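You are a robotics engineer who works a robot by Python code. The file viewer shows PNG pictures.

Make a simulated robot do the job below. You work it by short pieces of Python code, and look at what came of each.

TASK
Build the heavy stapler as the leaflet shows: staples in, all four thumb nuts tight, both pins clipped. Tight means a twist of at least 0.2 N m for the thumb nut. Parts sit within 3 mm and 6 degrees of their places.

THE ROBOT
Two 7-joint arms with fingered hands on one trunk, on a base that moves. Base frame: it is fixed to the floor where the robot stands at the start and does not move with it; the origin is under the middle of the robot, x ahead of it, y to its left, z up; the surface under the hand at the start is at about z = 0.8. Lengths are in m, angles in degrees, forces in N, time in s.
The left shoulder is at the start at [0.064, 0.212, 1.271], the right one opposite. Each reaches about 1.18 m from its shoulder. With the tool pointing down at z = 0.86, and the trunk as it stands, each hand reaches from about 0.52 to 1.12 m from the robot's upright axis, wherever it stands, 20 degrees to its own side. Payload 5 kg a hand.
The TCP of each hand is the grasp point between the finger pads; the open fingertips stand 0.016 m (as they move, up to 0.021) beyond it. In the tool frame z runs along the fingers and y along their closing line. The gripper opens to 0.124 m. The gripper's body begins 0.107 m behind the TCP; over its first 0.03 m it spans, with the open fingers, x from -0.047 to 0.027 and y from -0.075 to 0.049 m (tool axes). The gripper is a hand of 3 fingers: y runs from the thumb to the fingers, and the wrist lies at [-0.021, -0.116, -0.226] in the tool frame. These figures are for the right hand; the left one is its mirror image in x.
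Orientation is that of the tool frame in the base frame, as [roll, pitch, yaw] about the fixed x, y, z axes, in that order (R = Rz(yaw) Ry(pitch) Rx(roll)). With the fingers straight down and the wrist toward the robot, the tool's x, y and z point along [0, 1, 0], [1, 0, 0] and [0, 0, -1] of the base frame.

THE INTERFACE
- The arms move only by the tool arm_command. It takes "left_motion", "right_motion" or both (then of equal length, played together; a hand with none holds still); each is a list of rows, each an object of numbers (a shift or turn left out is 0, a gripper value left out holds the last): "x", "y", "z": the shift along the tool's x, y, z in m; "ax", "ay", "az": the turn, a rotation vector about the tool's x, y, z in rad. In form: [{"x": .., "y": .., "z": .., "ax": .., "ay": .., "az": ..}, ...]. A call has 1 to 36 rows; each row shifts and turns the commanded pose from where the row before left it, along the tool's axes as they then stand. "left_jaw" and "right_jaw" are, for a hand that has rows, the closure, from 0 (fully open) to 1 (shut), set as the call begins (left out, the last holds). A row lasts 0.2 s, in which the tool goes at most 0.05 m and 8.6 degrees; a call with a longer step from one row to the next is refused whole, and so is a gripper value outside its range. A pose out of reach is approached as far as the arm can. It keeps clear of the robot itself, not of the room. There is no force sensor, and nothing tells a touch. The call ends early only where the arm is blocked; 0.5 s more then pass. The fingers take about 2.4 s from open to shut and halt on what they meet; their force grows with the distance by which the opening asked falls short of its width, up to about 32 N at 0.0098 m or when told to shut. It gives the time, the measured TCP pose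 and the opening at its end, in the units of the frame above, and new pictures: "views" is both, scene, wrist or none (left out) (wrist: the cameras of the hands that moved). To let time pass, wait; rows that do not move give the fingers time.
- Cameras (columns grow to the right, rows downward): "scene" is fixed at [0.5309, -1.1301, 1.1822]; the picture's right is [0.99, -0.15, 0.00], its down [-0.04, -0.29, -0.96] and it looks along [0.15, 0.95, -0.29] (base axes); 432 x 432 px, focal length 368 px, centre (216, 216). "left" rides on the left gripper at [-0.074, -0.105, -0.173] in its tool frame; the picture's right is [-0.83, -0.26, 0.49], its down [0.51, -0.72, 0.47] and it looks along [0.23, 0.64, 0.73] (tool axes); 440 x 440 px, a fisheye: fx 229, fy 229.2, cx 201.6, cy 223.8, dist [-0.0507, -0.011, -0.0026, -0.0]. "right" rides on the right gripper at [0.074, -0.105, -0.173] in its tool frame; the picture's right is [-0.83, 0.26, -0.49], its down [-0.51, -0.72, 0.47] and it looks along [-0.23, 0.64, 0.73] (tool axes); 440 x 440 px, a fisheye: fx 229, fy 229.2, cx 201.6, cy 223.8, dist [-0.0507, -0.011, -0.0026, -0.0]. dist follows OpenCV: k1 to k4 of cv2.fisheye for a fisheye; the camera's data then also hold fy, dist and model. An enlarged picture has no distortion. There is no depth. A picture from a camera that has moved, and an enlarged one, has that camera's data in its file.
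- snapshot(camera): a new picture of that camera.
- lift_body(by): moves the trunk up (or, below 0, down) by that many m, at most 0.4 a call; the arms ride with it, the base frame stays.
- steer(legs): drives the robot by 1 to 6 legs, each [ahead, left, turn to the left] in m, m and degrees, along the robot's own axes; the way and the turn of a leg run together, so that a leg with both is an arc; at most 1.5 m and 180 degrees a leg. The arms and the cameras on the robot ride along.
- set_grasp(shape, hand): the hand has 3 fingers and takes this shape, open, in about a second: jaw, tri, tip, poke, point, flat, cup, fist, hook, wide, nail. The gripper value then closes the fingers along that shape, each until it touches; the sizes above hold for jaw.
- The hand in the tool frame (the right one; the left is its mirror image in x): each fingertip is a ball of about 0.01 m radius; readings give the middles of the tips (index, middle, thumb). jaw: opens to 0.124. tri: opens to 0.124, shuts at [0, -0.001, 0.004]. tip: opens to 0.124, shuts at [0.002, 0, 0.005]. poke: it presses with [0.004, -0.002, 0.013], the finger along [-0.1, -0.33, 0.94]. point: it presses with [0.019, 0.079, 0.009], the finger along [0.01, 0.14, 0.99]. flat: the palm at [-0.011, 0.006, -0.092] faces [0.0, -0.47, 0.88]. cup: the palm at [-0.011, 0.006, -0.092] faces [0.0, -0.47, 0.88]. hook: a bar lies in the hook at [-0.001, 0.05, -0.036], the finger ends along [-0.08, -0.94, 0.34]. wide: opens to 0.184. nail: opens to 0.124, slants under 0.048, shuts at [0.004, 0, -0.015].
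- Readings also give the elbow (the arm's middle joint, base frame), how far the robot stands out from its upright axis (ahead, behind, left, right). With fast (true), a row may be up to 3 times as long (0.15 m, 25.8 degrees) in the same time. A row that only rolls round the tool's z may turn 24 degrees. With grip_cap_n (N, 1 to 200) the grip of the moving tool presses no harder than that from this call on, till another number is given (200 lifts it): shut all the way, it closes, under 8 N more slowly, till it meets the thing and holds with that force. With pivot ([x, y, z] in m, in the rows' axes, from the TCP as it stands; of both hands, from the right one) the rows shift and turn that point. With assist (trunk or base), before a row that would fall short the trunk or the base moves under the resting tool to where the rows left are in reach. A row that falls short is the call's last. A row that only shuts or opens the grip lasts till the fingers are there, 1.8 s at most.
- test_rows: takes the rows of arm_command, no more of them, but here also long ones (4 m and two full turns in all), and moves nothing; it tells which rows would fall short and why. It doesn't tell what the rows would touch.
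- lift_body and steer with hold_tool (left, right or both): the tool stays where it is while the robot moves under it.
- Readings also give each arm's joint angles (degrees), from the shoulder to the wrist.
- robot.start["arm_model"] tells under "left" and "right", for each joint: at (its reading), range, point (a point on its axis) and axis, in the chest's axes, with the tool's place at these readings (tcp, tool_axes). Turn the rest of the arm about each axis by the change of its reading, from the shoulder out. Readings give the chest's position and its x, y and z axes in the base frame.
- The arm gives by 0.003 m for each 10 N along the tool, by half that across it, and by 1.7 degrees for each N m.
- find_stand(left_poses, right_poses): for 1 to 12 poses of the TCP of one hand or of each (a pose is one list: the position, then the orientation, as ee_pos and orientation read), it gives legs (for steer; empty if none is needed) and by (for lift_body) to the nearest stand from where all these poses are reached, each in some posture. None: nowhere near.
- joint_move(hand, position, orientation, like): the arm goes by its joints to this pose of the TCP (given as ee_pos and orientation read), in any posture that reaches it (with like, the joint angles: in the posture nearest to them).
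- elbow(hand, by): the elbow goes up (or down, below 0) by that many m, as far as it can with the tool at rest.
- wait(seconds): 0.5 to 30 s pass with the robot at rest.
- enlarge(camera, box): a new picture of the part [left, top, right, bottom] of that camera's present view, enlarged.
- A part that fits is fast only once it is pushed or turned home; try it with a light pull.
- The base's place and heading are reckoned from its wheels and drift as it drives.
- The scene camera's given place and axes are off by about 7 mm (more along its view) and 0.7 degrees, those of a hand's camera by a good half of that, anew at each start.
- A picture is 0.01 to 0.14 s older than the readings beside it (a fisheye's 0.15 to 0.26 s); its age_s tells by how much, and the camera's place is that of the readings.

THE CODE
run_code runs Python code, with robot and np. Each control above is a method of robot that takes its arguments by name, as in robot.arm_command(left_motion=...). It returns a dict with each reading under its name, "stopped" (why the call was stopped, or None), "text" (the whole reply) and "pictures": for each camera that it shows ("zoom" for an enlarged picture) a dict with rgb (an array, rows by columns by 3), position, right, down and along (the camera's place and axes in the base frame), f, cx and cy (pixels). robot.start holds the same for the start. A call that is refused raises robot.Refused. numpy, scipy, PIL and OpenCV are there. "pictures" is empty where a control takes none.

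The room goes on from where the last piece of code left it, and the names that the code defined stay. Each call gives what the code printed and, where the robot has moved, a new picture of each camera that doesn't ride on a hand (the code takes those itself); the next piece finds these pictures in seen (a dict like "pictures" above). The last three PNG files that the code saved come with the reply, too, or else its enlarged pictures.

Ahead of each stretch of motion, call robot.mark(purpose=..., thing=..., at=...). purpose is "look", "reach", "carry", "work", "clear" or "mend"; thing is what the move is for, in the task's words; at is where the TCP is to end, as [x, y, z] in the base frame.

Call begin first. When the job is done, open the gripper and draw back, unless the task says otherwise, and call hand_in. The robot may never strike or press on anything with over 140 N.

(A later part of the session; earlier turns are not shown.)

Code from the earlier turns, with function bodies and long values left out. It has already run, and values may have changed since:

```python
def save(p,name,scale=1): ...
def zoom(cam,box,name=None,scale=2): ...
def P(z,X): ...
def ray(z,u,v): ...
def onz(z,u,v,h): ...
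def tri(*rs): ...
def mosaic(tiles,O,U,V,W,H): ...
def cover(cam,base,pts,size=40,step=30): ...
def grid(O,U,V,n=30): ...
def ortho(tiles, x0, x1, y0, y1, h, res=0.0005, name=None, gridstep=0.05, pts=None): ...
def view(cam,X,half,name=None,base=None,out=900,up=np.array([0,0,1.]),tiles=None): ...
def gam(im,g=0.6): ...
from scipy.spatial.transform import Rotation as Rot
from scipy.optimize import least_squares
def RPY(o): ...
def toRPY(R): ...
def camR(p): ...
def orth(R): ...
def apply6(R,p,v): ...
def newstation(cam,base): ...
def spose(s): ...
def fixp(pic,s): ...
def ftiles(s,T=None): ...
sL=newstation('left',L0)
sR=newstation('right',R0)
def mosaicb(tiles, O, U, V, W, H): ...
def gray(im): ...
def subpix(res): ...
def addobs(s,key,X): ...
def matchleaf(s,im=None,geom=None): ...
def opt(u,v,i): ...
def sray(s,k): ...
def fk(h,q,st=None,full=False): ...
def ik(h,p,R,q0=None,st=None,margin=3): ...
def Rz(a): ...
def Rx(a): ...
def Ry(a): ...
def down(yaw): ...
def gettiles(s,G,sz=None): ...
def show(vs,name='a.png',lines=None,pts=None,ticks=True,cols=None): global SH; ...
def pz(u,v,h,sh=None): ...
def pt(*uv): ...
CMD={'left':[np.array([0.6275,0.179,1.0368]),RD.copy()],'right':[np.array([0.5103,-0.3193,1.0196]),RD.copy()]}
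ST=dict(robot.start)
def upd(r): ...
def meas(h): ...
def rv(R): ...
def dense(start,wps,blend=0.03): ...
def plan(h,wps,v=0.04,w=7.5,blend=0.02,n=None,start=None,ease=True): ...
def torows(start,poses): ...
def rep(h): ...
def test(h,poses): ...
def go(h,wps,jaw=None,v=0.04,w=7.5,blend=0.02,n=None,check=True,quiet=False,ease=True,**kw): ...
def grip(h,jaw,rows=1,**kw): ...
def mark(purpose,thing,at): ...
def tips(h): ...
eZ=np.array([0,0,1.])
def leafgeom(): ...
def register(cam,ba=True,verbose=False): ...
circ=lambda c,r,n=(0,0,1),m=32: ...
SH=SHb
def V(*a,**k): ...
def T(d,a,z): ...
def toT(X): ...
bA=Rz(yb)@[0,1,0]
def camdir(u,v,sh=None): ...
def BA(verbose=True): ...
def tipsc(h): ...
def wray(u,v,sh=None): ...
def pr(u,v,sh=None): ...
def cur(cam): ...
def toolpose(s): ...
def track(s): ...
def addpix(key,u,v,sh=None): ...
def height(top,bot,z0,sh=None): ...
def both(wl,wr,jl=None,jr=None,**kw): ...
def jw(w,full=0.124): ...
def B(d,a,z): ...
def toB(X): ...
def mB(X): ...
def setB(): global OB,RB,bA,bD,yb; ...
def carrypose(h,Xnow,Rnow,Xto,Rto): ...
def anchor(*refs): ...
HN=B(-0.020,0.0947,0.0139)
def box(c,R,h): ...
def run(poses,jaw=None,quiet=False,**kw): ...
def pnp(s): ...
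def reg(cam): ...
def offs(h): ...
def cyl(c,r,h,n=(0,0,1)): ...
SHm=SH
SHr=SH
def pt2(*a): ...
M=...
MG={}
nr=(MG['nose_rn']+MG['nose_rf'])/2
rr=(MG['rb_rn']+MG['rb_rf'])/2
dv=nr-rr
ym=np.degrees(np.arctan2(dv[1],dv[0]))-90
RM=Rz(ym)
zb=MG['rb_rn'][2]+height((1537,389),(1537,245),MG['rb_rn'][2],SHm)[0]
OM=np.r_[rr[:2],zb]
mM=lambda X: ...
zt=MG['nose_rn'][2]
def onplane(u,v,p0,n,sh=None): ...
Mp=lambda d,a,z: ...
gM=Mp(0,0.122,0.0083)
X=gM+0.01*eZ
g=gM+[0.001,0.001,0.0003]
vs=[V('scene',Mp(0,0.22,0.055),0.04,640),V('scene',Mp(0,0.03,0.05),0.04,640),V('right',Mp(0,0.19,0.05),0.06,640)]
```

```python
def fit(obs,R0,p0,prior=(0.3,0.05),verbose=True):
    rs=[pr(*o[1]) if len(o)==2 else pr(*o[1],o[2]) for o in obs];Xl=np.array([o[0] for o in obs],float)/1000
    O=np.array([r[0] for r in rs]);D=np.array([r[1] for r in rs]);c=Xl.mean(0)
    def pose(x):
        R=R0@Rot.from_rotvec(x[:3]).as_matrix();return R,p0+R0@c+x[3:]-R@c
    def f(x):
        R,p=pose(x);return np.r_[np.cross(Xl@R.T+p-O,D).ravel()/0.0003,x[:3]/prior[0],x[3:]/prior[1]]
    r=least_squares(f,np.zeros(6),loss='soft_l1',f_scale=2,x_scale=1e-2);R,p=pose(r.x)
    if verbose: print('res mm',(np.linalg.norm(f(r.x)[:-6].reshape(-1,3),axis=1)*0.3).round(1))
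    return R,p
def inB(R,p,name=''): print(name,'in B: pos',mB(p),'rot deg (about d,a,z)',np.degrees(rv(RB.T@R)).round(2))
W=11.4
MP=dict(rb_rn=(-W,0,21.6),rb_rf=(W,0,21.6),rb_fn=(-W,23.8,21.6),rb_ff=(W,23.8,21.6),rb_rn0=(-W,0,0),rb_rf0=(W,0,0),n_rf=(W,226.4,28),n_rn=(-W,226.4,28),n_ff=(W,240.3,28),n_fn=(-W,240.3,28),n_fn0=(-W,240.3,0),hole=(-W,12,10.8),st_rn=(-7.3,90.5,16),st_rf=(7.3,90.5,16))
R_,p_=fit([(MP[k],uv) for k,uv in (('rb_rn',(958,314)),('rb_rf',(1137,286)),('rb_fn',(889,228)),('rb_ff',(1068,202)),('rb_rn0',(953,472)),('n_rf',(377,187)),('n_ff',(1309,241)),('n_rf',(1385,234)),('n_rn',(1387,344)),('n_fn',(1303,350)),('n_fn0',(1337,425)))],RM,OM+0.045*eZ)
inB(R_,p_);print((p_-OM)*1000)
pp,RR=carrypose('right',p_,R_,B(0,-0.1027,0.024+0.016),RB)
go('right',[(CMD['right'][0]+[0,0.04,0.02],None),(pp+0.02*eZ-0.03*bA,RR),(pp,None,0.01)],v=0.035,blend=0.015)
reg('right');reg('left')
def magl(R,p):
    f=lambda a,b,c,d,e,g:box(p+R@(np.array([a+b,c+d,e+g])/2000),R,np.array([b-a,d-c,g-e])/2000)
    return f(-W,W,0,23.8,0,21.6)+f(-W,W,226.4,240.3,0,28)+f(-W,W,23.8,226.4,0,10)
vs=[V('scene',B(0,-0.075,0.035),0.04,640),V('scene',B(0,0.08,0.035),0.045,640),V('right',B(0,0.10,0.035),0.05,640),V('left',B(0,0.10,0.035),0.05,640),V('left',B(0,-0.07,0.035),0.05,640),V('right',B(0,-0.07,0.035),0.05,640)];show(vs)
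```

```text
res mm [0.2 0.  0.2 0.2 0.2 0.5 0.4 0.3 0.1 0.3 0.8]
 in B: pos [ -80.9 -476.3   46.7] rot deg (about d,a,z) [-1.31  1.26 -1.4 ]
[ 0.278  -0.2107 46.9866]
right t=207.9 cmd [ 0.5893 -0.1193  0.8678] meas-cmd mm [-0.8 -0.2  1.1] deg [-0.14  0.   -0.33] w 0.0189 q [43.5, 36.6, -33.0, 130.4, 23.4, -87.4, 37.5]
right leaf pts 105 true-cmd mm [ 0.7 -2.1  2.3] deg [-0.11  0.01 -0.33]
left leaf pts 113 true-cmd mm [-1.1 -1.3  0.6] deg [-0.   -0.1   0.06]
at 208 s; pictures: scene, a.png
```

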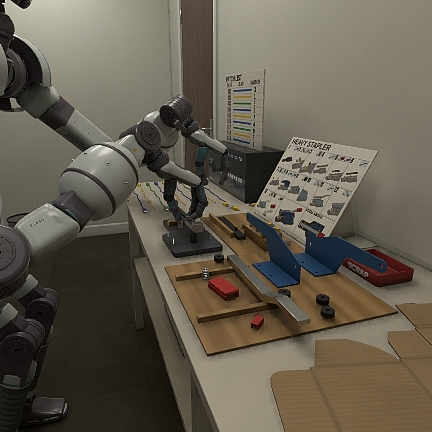

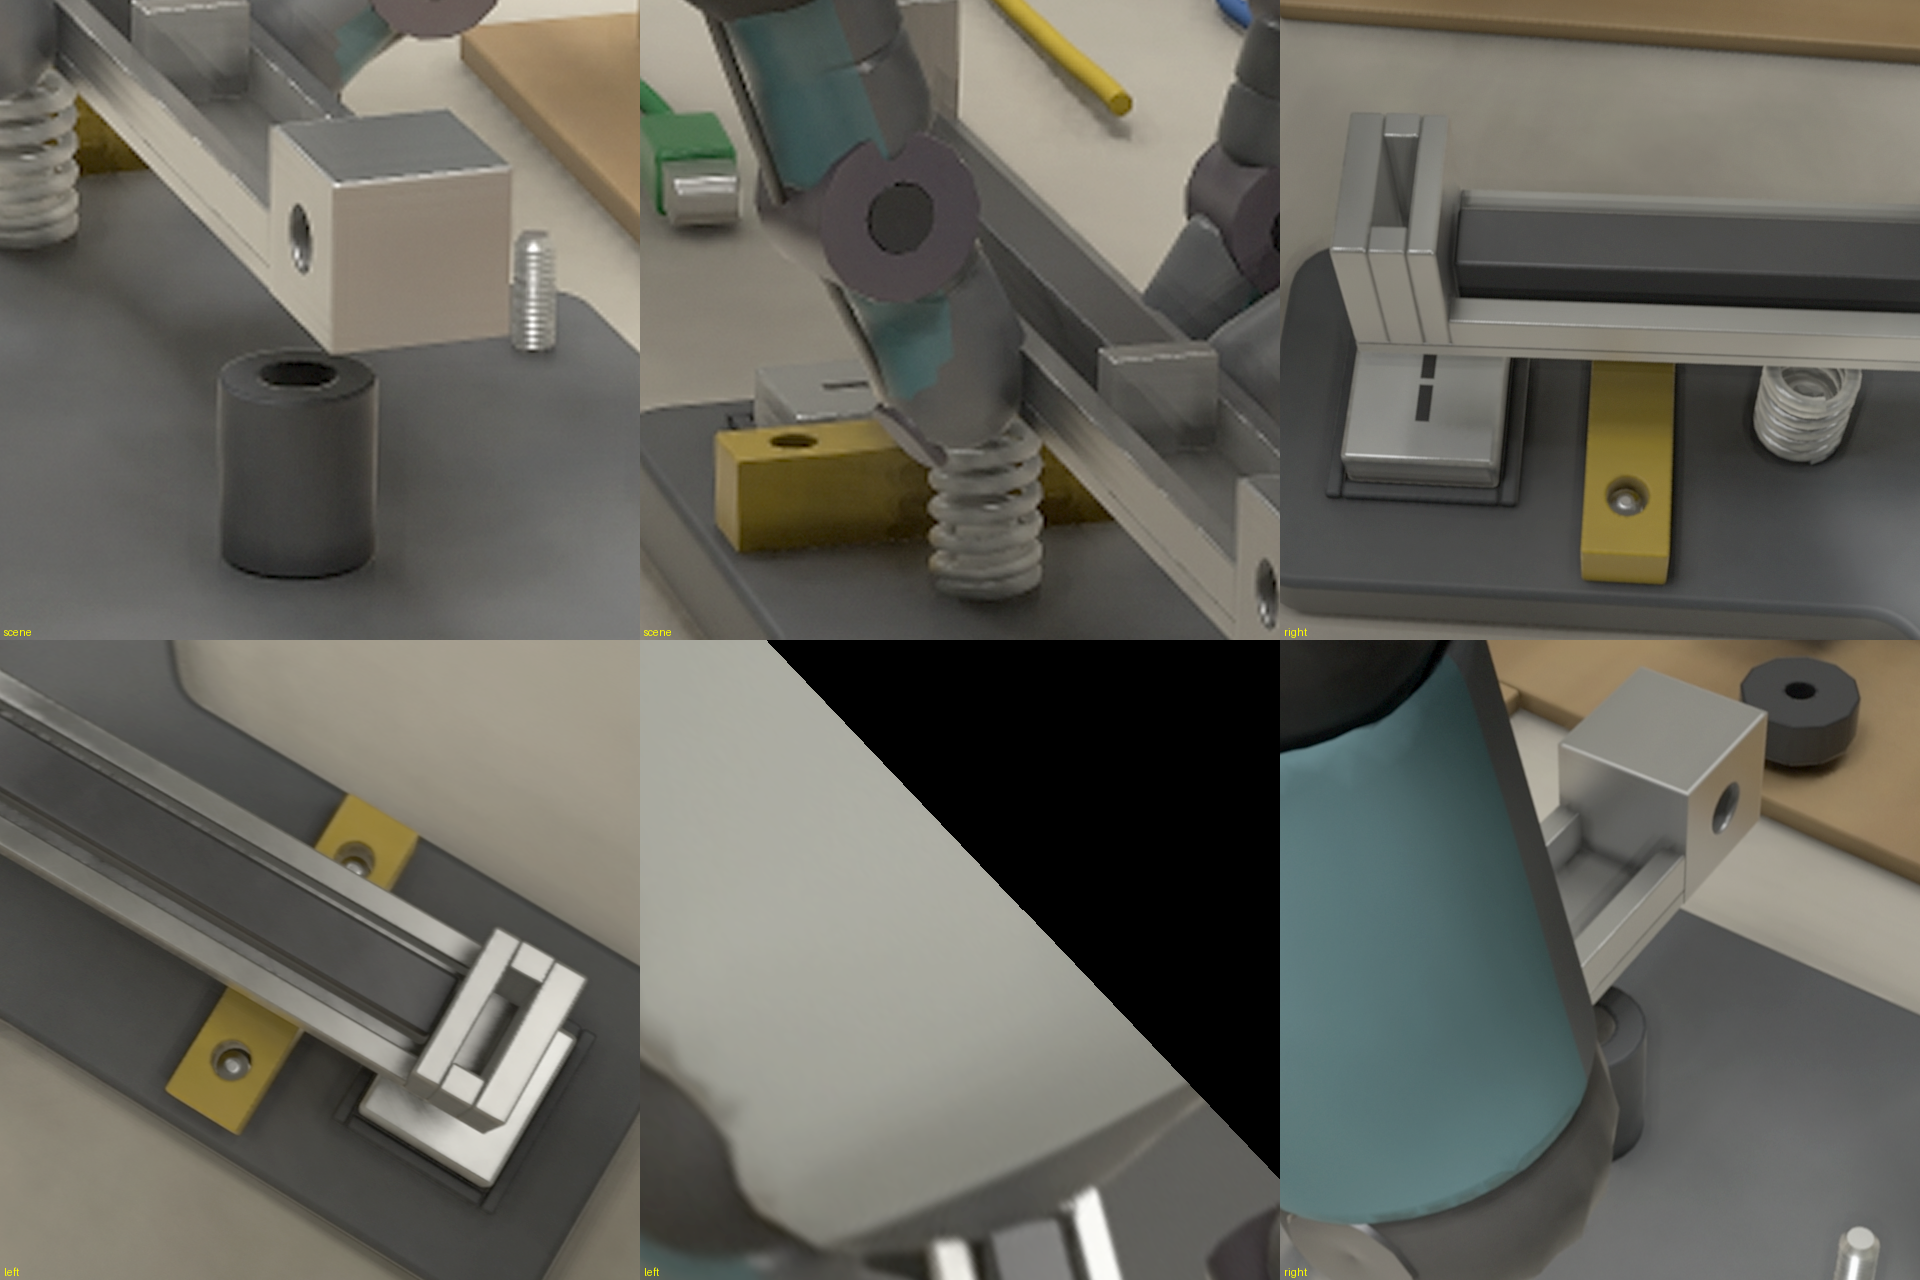

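```python
anchor((HN,(1627,495),(793,440)),(B(-0.054,-0.058,0.0158),(1861,1238)),(B(0,-0.065,0.0241),(298,374)))
R_,p_=fit([(MP[k],uv) for k,uv in (('rb_rn',(333,183)),('rb_rf',(510,167)),('rb_fn',(271,126)),('rb_ff',(447,111)),('rb_rn0',(333,353)),('rb_rf0',(510,335)),('hole',(301,237)),('n_ff',(1350,114)),('n_rf',(1448,116)),('n_rn',(1441,254)),('n_fn',(1334,248)),('n_fn0',(1358,351)),('rb_ff',(1559,745)),('rb_rf',(1644,669)),('rb_rn',(1767,713)),('rb_fn',(1688,793)),('hole',(1725,808)))],RB,B(0,-0.1027,0.04))
inB(R_,p_);print('rear peg',mB(p_+R_@[0,0.0377,0]),'front peg',mB(p_+R_@[0,0.1677,0]))
print('spring top',mB(pz(1810,380,OB[2]+0.0225)),mB(onplane(986,445,B(0,0.065,0),bA)))
```

```text
right shift [ 0.2  0.3 -0.5]
scene shift [ 0.2  0.4 -0.5]
res mm [0.2 0.4 0.4 0.4 0.2 0.1 0.2 0.3 0.4 0.8 0.6 0.3 0.3 0.1 0.3 0.5 0.4]
 in B: pos [   3.5 -104.8   41.7] rot deg (about d,a,z) [0.   0.85 0.78]
rear peg [  3.  -67.1  41.7] front peg [ 1.2 62.9 41.7]
spring top [-2.2 66.1 22.5] [-0.3 65.  21.2]
at 208 s; pictures: none, as the robot has not moved
```

```python
Rmag,pmag=R_,p_
X=[0.78,-0.36,0.85]
vs=[V('scene',X,0.09,950),V('left',X,0.15,950,s=sL,T=sL['tiles'])];show(vs)
```

```text
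at 208 s; pictures: a.png
```

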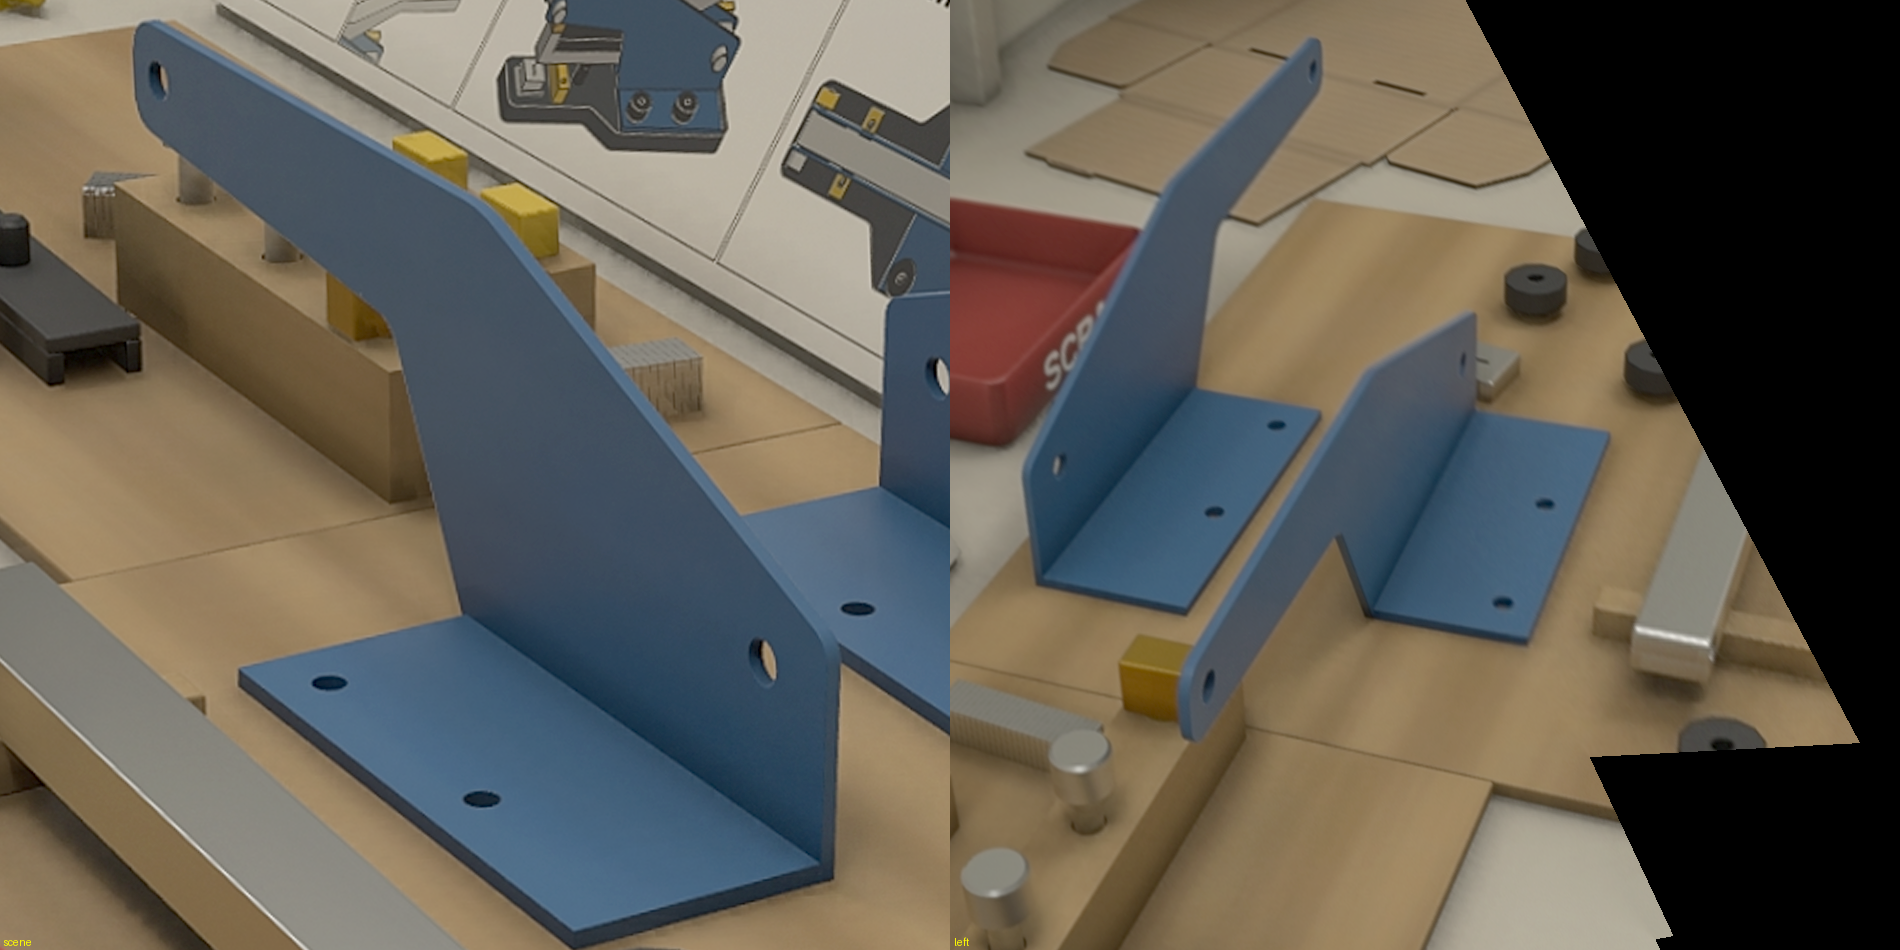

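```python
PA={'h1':((329,683),(1503,602)),'h2':((481,799),(1545,504)),'rh':((763,662),(1464,360)),'fh':((158,80),(1209,686)),'c_fn':((239,668),(1530,636)),'c_rn':((574,932),(1610,432)),'w_f':((464,614),(1374,611)),'w_r':((821,865),(1475,410)),'apex':((468,205),(1372,376)),'knee':((391,316),(1342,536))}
PG={}
for k,v in PA.items(): X,e=pt(*v);PG[k]=X;print(k,X,e)
dv=PG['c_fn']-PG['c_rn']+PG['w_f']-PG['w_r'];yA=np.degrees(np.arctan2(dv[1],dv[0]))-90;RA=Rz(yA)
OA=PG['h1']-RA@[-0.054,0,0.003];print(yA,OA)
mA=lambda X:((np.asarray(X)-OA)@RA*1000).round(1)
for k in PG: print(k,mA(PG[k]))
for uv in ((1182,680),(1186,735),(1476,316)): print(mA(onplane(*uv,PG['rh'],RA[:,0])))
for uv in ((140,28),(137,110),(822,645)): print(mA(onplane(*uv,PG['rh'],RA[:,0])))
print(mA(pz(834,877,OA[2])))
```

```text
h1 [ 0.751  -0.3595  0.8105] [0.0001, 0.0001]
h2 [ 0.7636 -0.4158  0.8104] [0.0001, 0.0001]
rh [ 0.8082 -0.4402  0.8422] [0.0003, 0.0003]
fh [ 0.757  -0.2073  0.8847] [0.0002, 0.0002]
c_fn [ 0.736  -0.3481  0.8106] [0.0002, 0.0002]
c_rn [ 0.7633 -0.4691  0.81  ] [0.0, 0.0]
w_f [ 0.7853 -0.3358  0.8103] [0.0001, 0.0001]
w_r [ 0.8129 -0.4584  0.8102] [0.0002, 0.0002]
apex [ 0.7857 -0.338   0.8963] [0.0001, 0.0001]
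knee [ 0.7787 -0.3054  0.8622] [0.0013, 0.0013]
12.708626226978524 [ 0.8037 -0.3476  0.8075]
h1 [-54.  -0.   3.]
h2 [-54.2 -57.8   2.9]
rh [-16.  -91.4  34.7]
fh [-14.8 147.1  77.2]
c_fn [-66.1  14.4   3.1]
c_rn [ -66.1 -109.6    2.5]
w_f [-15.4  15.5   2.8]
w_r [ -15.4 -110.2    2.6]
apex [-15.5  13.3  88.8]
knee [-15.1  46.6  54.6]
[-16.  164.8  93.4]
[-16.  165.3  76.7]
[ -16.  -106.5   44.5]
[-16.  152.4  87.7]
[-16.  155.   68.6]
[ -16.  -109.    44.7]
[ -13.3 -111.1    0. ]
at 208 s; pictures: none, as the robot has not moved
```

```python
pp,RR=carrypose('right',pmag,Rmag,B(0,-0.103,0.024),RB)
mark('carry','magazine',pp)
go('right',[(pp+0.011*eZ,RR,0.005),(pp+0.0005*eZ,None,0.003)],blend=0.002)
vs=[V('scene',B(0,-0.08,0.028),0.035,640),V('right',B(0,0.10,0.025),0.05,640),V('right',B(0,-0.08,0.03),0.04,640)];show(vs)
```

```text
right t=209.5 cmd [ 0.587  -0.118   0.8506] meas-cmd mm [-0.   0.4  0.9] deg [0.09 0.3  0.05] w 0.019 q [41.5, 36.6, -33.4, 130.0, 21.2, -85.1, 38.0]
at 209 s; pictures: scene, a.png
```

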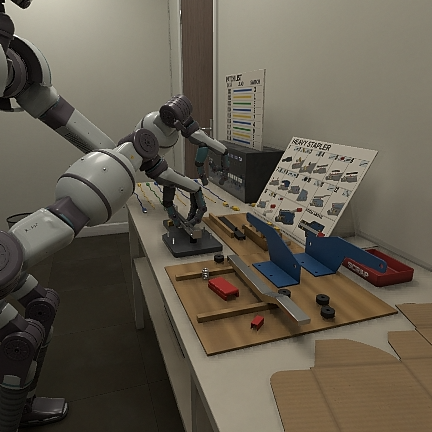

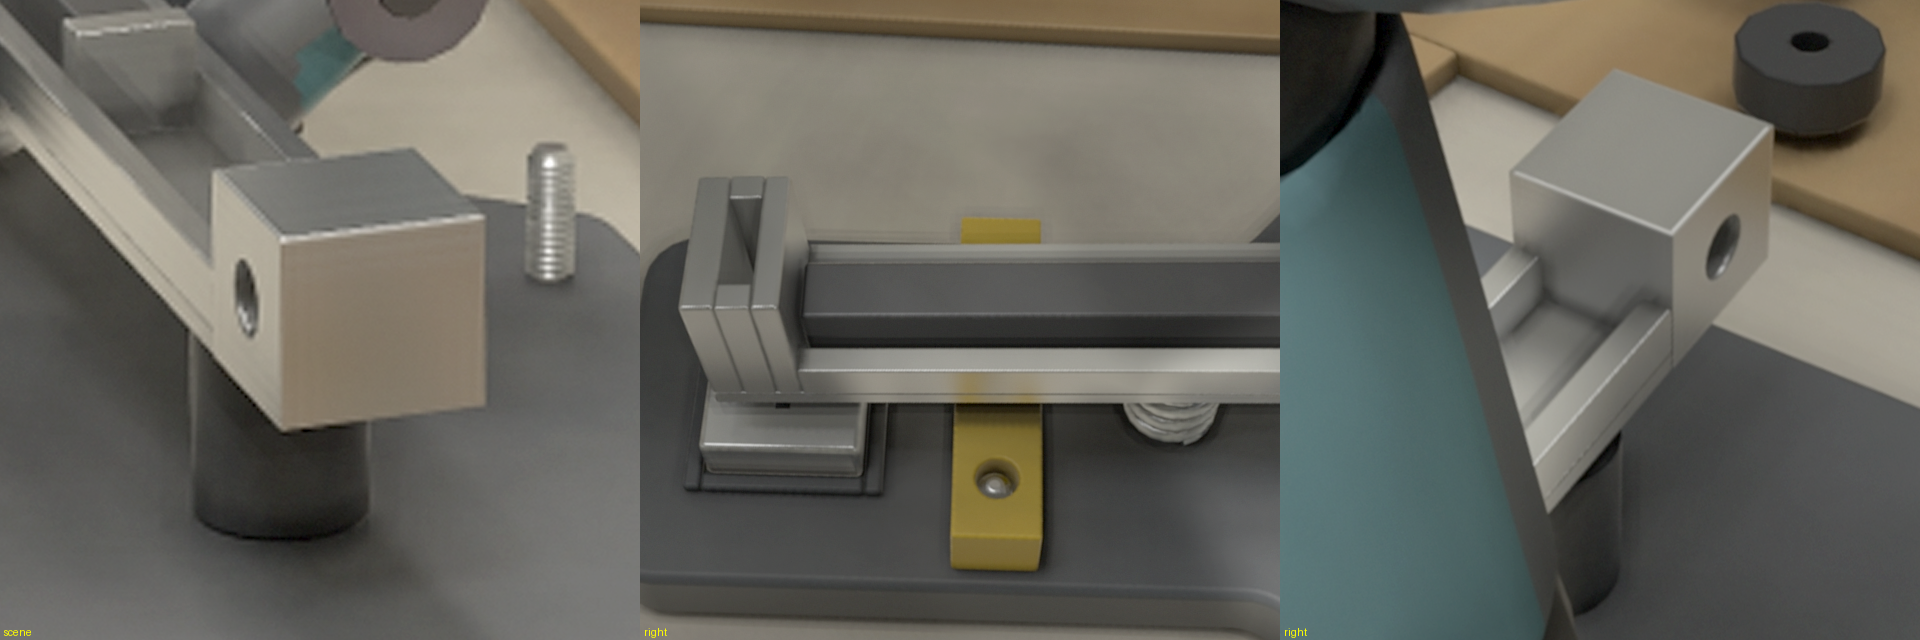

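```python
anchor((HN,(997,478)))
R_,p_=fit([(MP[k],uv) for k,uv in (('rb_rn',(281,238)),('rb_rf',(485,217)),('rb_fn',(213,170)),('rb_ff',(413,149)),('rb_rn0',(283,430)),('rb_rf0',(486,404)),('hole',(247,298)),('n_ff',(699,178)),('n_rf',(787,177)),('n_rn',(780,308)),('n_fn',(680,307)),('n_fn0',(718,402)),('rb_ff',(1511,173)),('rb_rf',(1615,69)),('rb_rn',(1774,127)),('rb_fn',(1673,235)),('hole',(1723,246)))],RB,B(0,-0.1027,0.024))
inB(R_,p_)
if toB(p_)[2]<0.027:
    mark('work','magazine',CMD['right'][0]-0.004*eZ)
    go('right',[(CMD['right'][0]-0.004*eZ,None,0.002)])
    grip('right',jw(0.04))
    vs=[V('scene',B(0,-0.08,0.028),0.035,640),V('right',B(0,0.10,0.025),0.05,640),V('right',B(0,-0.08,0.03),0.04,640)];show(vs)
```

```text
right shift [1.1 1.3 0.6]
res mm [1.4 1.  1.4 1.  1.1 0.4 1.2 0.6 1.6 0.7 0.2 1.2 2.9 3.7 2.8 2.5 3. ]
 in B: pos [   0.5 -102.2   25.4] rot deg (about d,a,z) [-0.22  1.22  0.96]
right t=210.3 cmd [ 0.587  -0.118   0.8466] meas-cmd mm [ 0.5 -0.3  3.5] deg [0.11 0.2  0.04] w 0.0191 q [41.3, 36.6, -33.3, 129.9, 21.1, -84.8, 38.0]
right t=211.8 cmd [ 0.587  -0.118   0.8466] meas-cmd mm [-1.4  1.5  0. ] deg [ 0.19  0.32 -0.05] w 0.0423 q [41.0, 36.6, -33.5, 129.7, 20.9, -84.5, 38.0]
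at 212 s; pictures: scene, a.png
```

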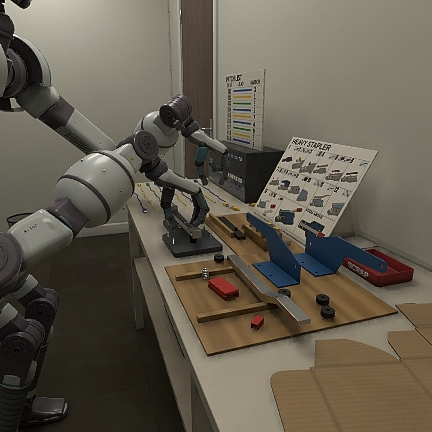

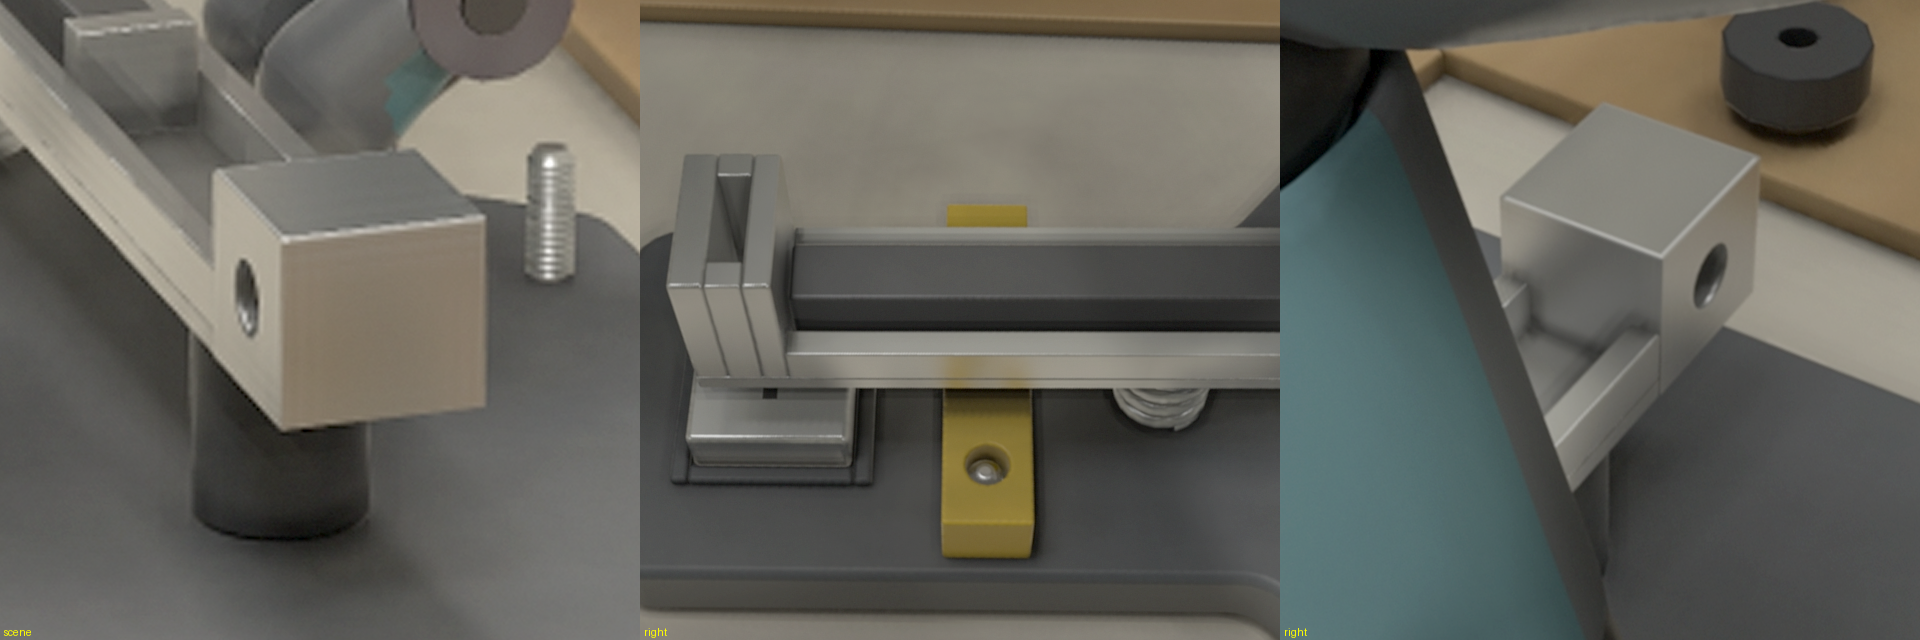

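```python
Xp=[0.682,-0.598,0.812];X1=[0.80,-0.093,0.812];X2=[0.862,-0.243,0.812]
reg('left')
vs=[V('scene',Xp,0.03,600),V('right',Xp,0.03,600,s=SHr[0][0]['s'],T=SHr[0][0]['T']),V('left',X1,0.04,600),V('right',X1,0.04,600),V('left',X2,0.04,600,s=sL,T=sL['tiles']),V('scene',X2,0.04,600)];show(vs)
```

```text
left leaf pts 113 true-cmd mm [-1.2 -1.4  0.8] deg [-0.02 -0.13  0.06]
at 212 s; pictures: a.png
```

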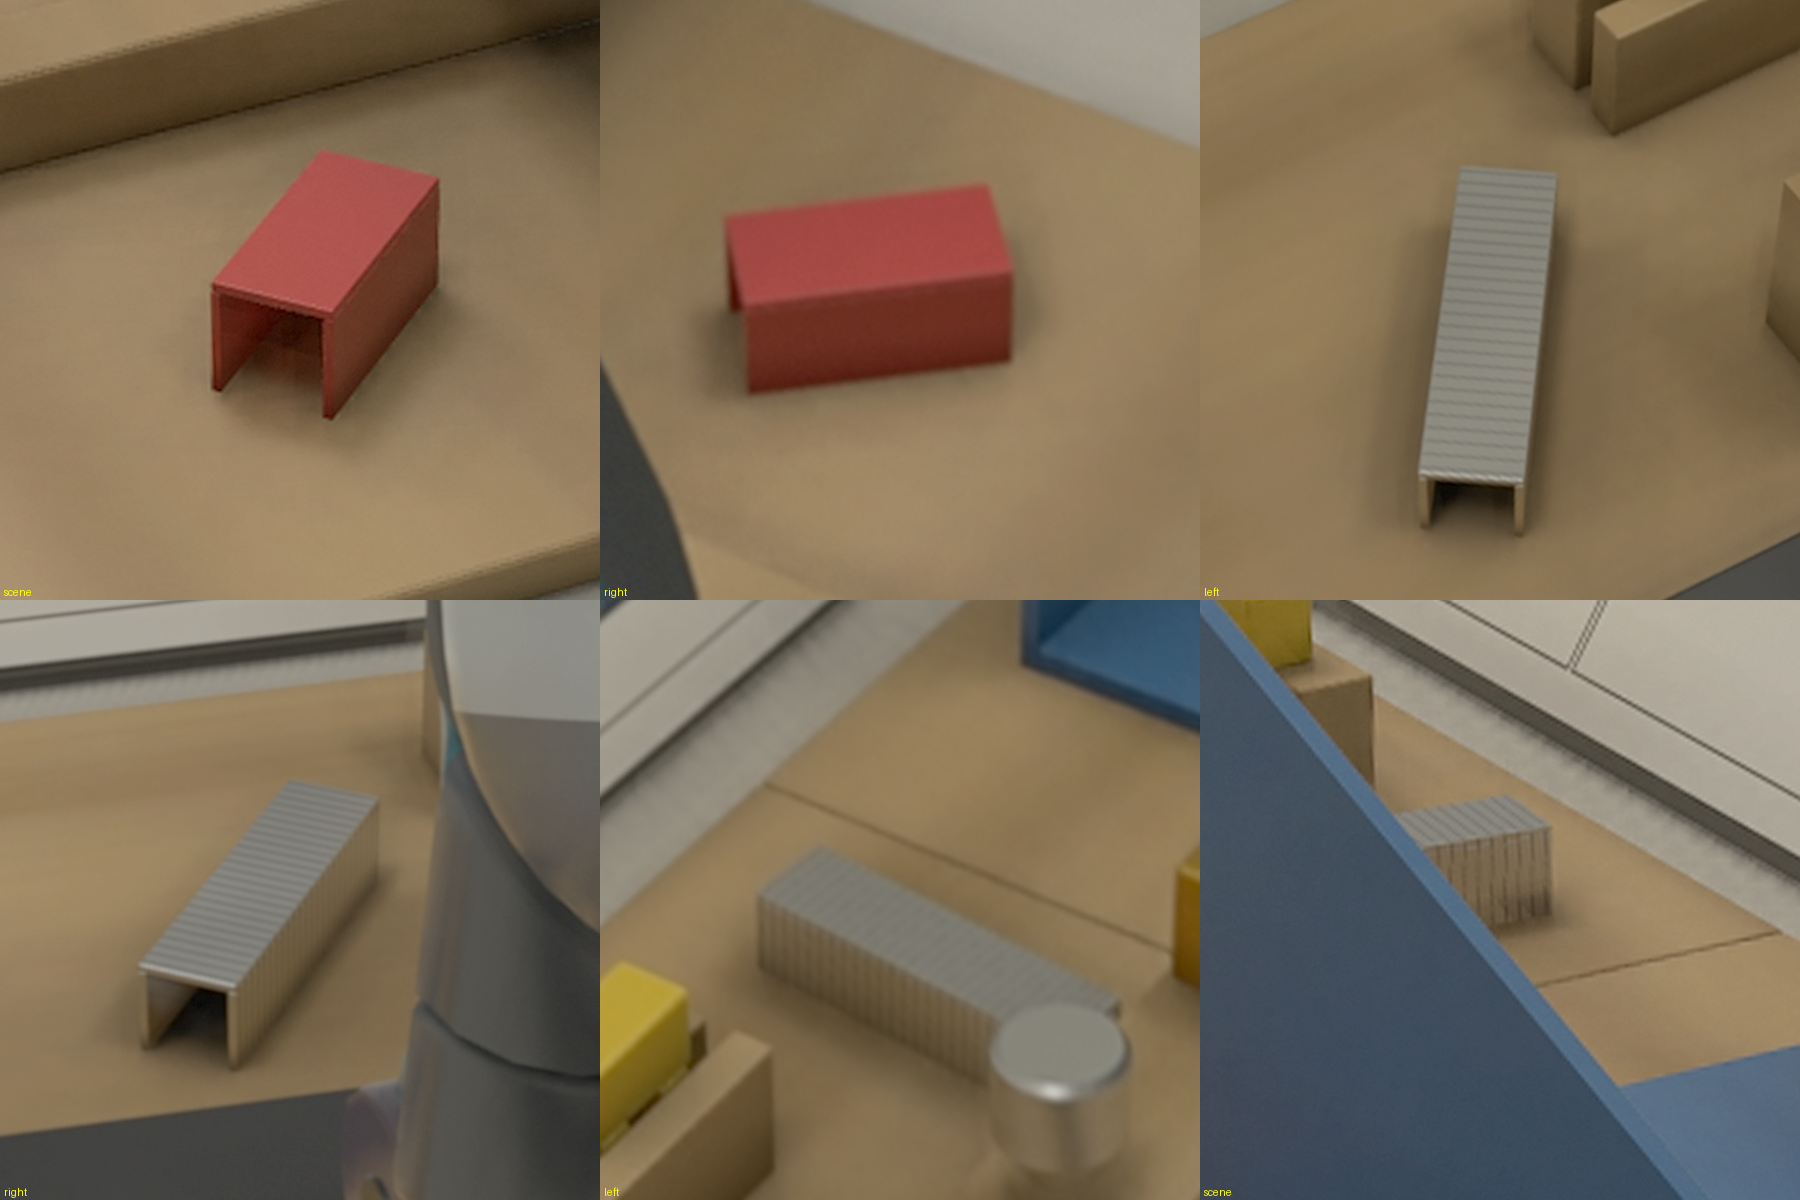

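```python
def rect(c):
    c=np.array(c);ctr=c.mean(0);e1=(c[0]+c[1]-c[2]-c[3])/2;e2=(c[0]+c[3]-c[1]-c[2])/2
    print('centre',ctr,'len %.4f az %.1f'%(np.linalg.norm(e1),np.degrees(np.arctan2(e1[1],e1[0]))),'wid %.4f az %.1f'%(np.linalg.norm(e2),np.degrees(np.arctan2(e2[1],e2[0]))));return ctr,np.degrees(np.arctan2(e1[1],e1[0]))
c=[pt((321,152),(748,304)),pt((440,180),(725,216)),pt((333,315),(988,185)),pt((212,286),(1013,271))];print([x[1] for x in c]);PUS=rect([x[0] for x in c]);print(height((333,315),(332,419),0.8073)[0])
c=[pt((1461,167),(292,780)),pt((1557,174),(380,797)),pt((1524,480),(238,987)),pt((1419,473),(139,966))];print([x[1] for x in c]);S1=rect([x[0] for x in c]);print(pt((1521,536),(236,1070)))
c=[pt((758,893),(1508,796)),pt((821,845),(1551,828))];print(c)
zt=c[0][0][2];far=pz(1120,1003,zt);print(far,np.linalg.norm(far-c[1][0]))
S2=rect([c[0][0],c[1][0],far,far+c[0][0]-c[1][0]])
print('clip holder corner',toT(pz(1614,135,0.8065)),'pin holder',toT(pz(1767,322,0.8065)),'clip holder end',toT(pz(773,1170,0.8065)),'S1',toT(S1[0]),'S2',toT(S2[0]))
vs=[V('left',T(0.80,-0.33,0.83),0.10,950,s=sL,T=sL['tiles']),V('right',T(0.80,-0.33,0.83),0.10,950,s=sR,T=sR['tiles'])];show(vs)
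```

```text
[[0.0001, 0.0001], [0.0001, 0.0001], [0.0001, 0.0001], [0.0, 0.0]]
centre [ 0.6851 -0.5968  0.8188] len 0.0267 az 50.8 wid 0.0130 az 141.4
0.012301508617857171
[[0.0002, 0.0002], [0.0002, 0.0002], [0.0003, 0.0003], [0.0004, 0.0004]]
centre [ 0.7911 -0.0882  0.8213] len 0.0490 az -26.3 wid 0.0130 az 64.2
(array([ 0.7661, -0.0828,  0.8088]), [0.0003, 0.0003])
[(array([ 0.87  , -0.2245,  0.8194]), [0.0001, 0.0001]), (array([ 0.8713, -0.2376,  0.8192]), [0.0001, 0.0001])]
[ 0.8211 -0.2411  0.8194] 0.05033654980734682
centre [ 0.8455 -0.2328  0.8194] len 0.0503 az 4.0 wid 0.0131 az 95.9
clip holder corner [ 0.7896 -0.2699  0.8065] pin holder [ 0.7509 -0.2696  0.8065] clip holder end [ 0.7898 -0.3492  0.8065] S1 [ 0.7614 -0.2322  0.8213] S2 [ 0.7883 -0.3844  0.8194]
at 212 s; pictures: a.png
```

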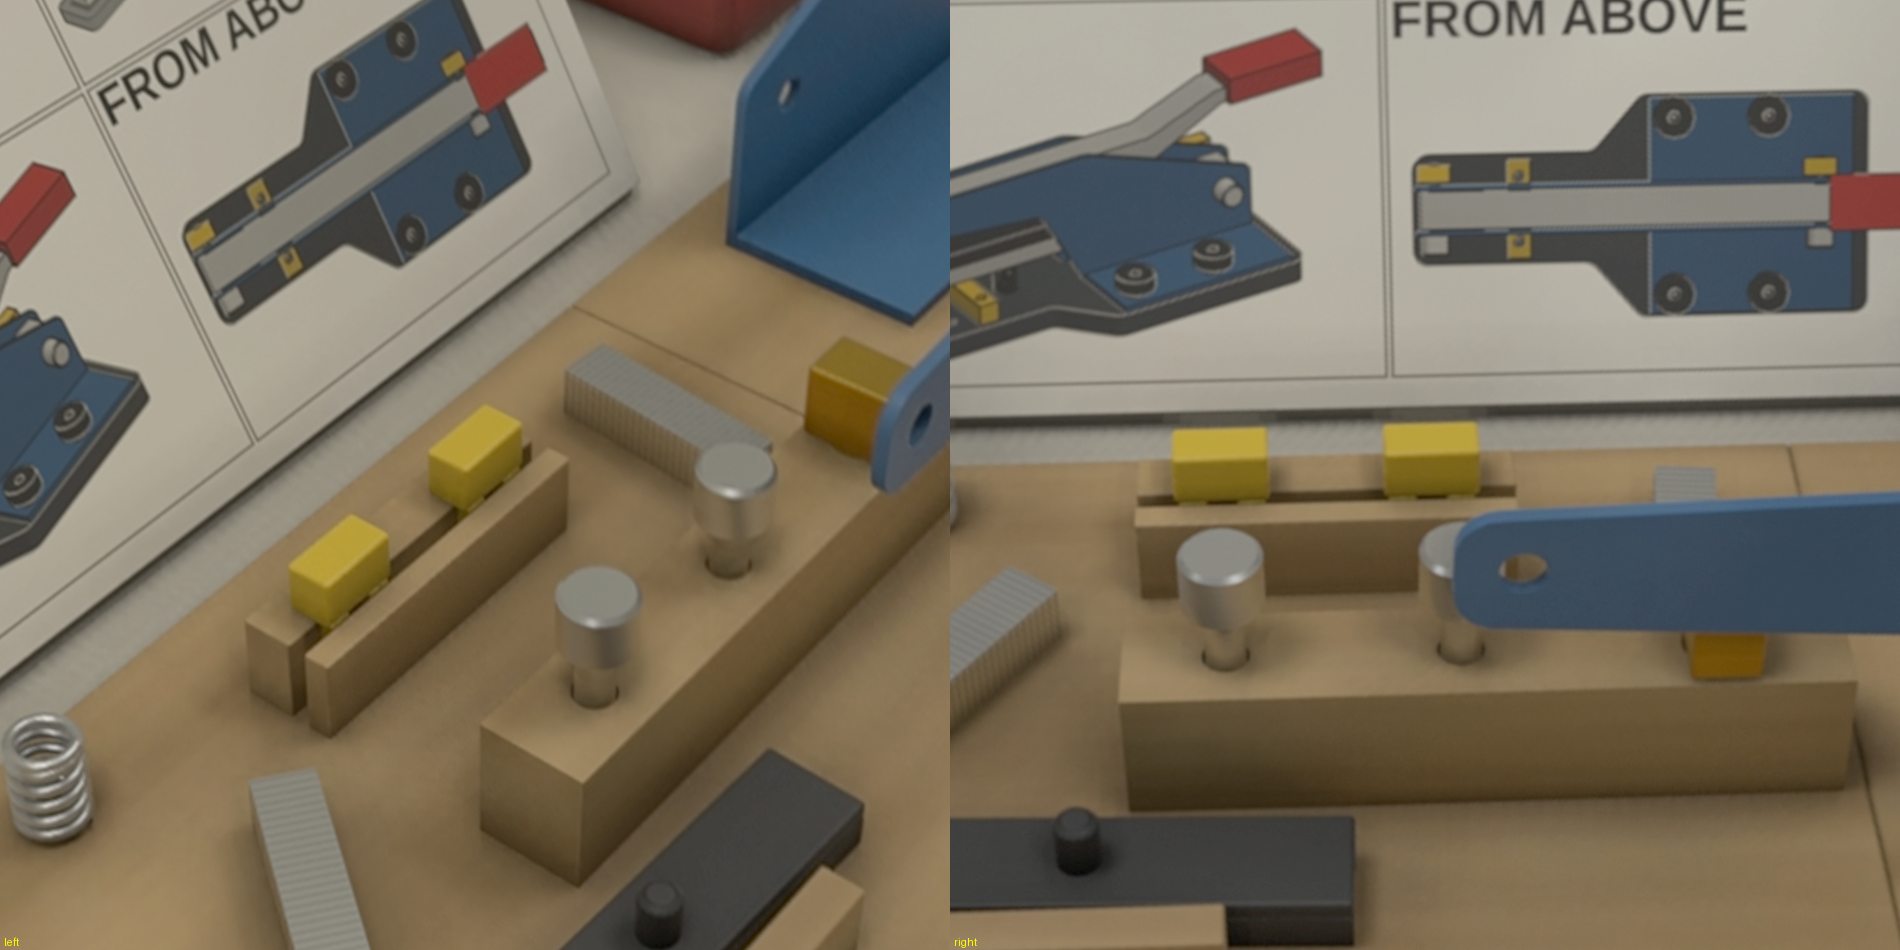

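```python
G_={'ph_nl':((583,781),(1120,703)),'pin1':((598,597),(1220,556)),'pin1h':((595,691),(1226,655)),'pin2h':((728,563),(1461,648)),'clip1':((340,549),(1220,443)),'clip2':((475,437),(1430,438)),'ch_nl':((329,668),(1137,526)),'cpeg':((659,893),(1077,820)),'cov_rf':((770,749),(1353,817))}
EG={}
for k,v in G_.items(): X,e=pt(*v);EG[k]=X;print(k,toT(X),e)
print('pin2',toT(pz(736,468,EG['pin1'][2])),'ph far',toT(pz(482,724,EG['ph_nl'][2])),'ph right',toT(pz(1856,682,EG['ph_nl'][2])),'ch far',toT(pz(248,622,EG['ch_nl'][2])),'ch right',toT(pz(568,463,EG['ch_nl'][2])))
print('driver foot',toT(pz(1691,678,EG['ph_nl'][2])),toT(pz(1763,677,EG['ph_nl'][2])),toT(pz(806,418,EG['ph_nl'][2])),height((808,371),(806,418),EG['ph_nl'][2])[0])
g=leafgeom();n_=np.cross(g[1],g[2]);n_/=np.linalg.norm(n_);print('leaflet',toT(g[0]),toT(g[0]+g[2]),toT(g[0]+g[1]+g[2]),toT(n_))
# hand spheres (right hand; x mirrored for left)
def handsph(h,w,shape='tip'):
    a=(w+0.02)/2;k=(a-0.029)
    S=[]
    def chain(Ps):
        for (p,r),(q,s_) in zip(Ps[:-1],Ps[1:]):
            n=max(int(np.linalg.norm(np.subtract(p,q))/0.005),1)
            for t in np.arange(n)/n: S.append([*(np.array(p)*(1-t)+np.array(q)*t),r*(1-t)+s_*t])
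        S.append([*Ps[-1][0],Ps[-1][1]])
    def finger(x0,x1): return [((x0,a-0.001,0.005),0.009),((x0,0.040+0.9*k,-0.011),0.0112),((x0*.6+x1*.4,0.049+0.62*k,-0.041),0.012),((x1,0.041,-0.093),0.013)]
    chain([((0,-a,0.0035),0.0105),((0,-0.041-0.85*k,-0.020),0.0135),((0,-0.048-0.5*k,-0.061),0.016),((0,-0.040-0.2*k,-0.09),0.0225),((0,-0.036,-0.115),0.02)])
    if shape=='tip':
        chain(finger(0.001,0.012));chain([((-0.013,-0.004,-0.057),0.009),((-0.014,0.006,-0.035),0.011),((-0.016,0.036,-0.040),0.012),((-0.018,0.036,-0.093),0.013)])
    else: chain(finger(0.009,0.012));chain(finger(-0.016,-0.018))
    for x in(-0.018,0.008): chain([((x,0.03,-0.105),0.019),((x,-0.02,-0.13),0.022),((x,-0.06,-0.155),0.03)])
    chain([((-0.012,-0.07,-0.168),0.036),((-0.021,-0.116,-0.226),0.05)])
    chain([((0.074,-0.105,-0.173),0.022),((0.02,-0.095,-0.195),0.013)])
    S=np.array(S)
    if h=='left': S[:,0]*=-1
    return S
def armsph(h,q):
    p,R,PT,AX=fk(h,q,full=True);e=PT[3];w_=PT[5];S=[]
    for t,r in((0,.062),(.15,.05),(.3,.062),(.45,.078),(.6,.078),(.72,.06),(.85,.045)): S.append([*(e+(w_-e)*t),r])
    return np.array(S)
def worldsph(h,p,R,w,shape='tip',q=None):
    S=handsph(h,w,shape);S=np.c_[p+S[:,:3]@R.T,S[:,3]]
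    return S if q is None else np.r_[S,armsph(h,q)]
S=worldsph('right',*meas('right'),ST['right_gripper_width'],'jaw',ST['right_joint angles'])
v=V('scene',[0.45,-0.2,0.98],0.24,1000);v2=V('left',CMD['right'][0]+0.08*eZ,0.14,1000)
show([v],lines=[circ(s[:3],s[3],s[:3]-v['position']) for s in np.r_[S[:-7:3],S[-7:]]])
```

```text
ph_nl [ 0.7271 -0.2697  0.8364] [0.0002, 0.0002]
pin1 [ 0.7392 -0.2894  0.8615] [0.0001, 0.0001]
pin1h [ 0.739  -0.2894  0.8367] [0.0, 0.0]
pin2h [ 0.7392 -0.3345  0.8366] [0.0, 0.0]
clip1 [ 0.8005 -0.2873  0.8395] [0.0, 0.0]
clip2 [ 0.8009 -0.3311  0.8393] [0.0, 0.0]
ch_nl [ 0.7889 -0.2698  0.8273] [0.0001, 0.0001]
cpeg [ 0.7044 -0.2623  0.8287] [0.0001, 0.0001]
cov_rf [ 0.7133 -0.3129  0.818 ] [0.0, 0.0]
pin2 [ 0.7395 -0.3348  0.8615] ph far [ 0.7507 -0.2697  0.8364] ph right [ 0.727  -0.4088  0.8364] ch far [ 0.8099 -0.2694  0.8273] ch right [ 0.7888 -0.3478  0.8273]
driver foot [ 0.7294 -0.3777  0.8364] [ 0.7291 -0.3914  0.8364] [ 0.7518 -0.3822  0.8364] 0.012753114873100824
leaflet [ 1.0097 -0.0323  1.0746] [ 0.8481 -0.0376  0.7945] [ 0.8436 -0.4916  0.7879] [ 0.8661 -0.0013 -0.4998]
at 212 s; pictures: a.png
```

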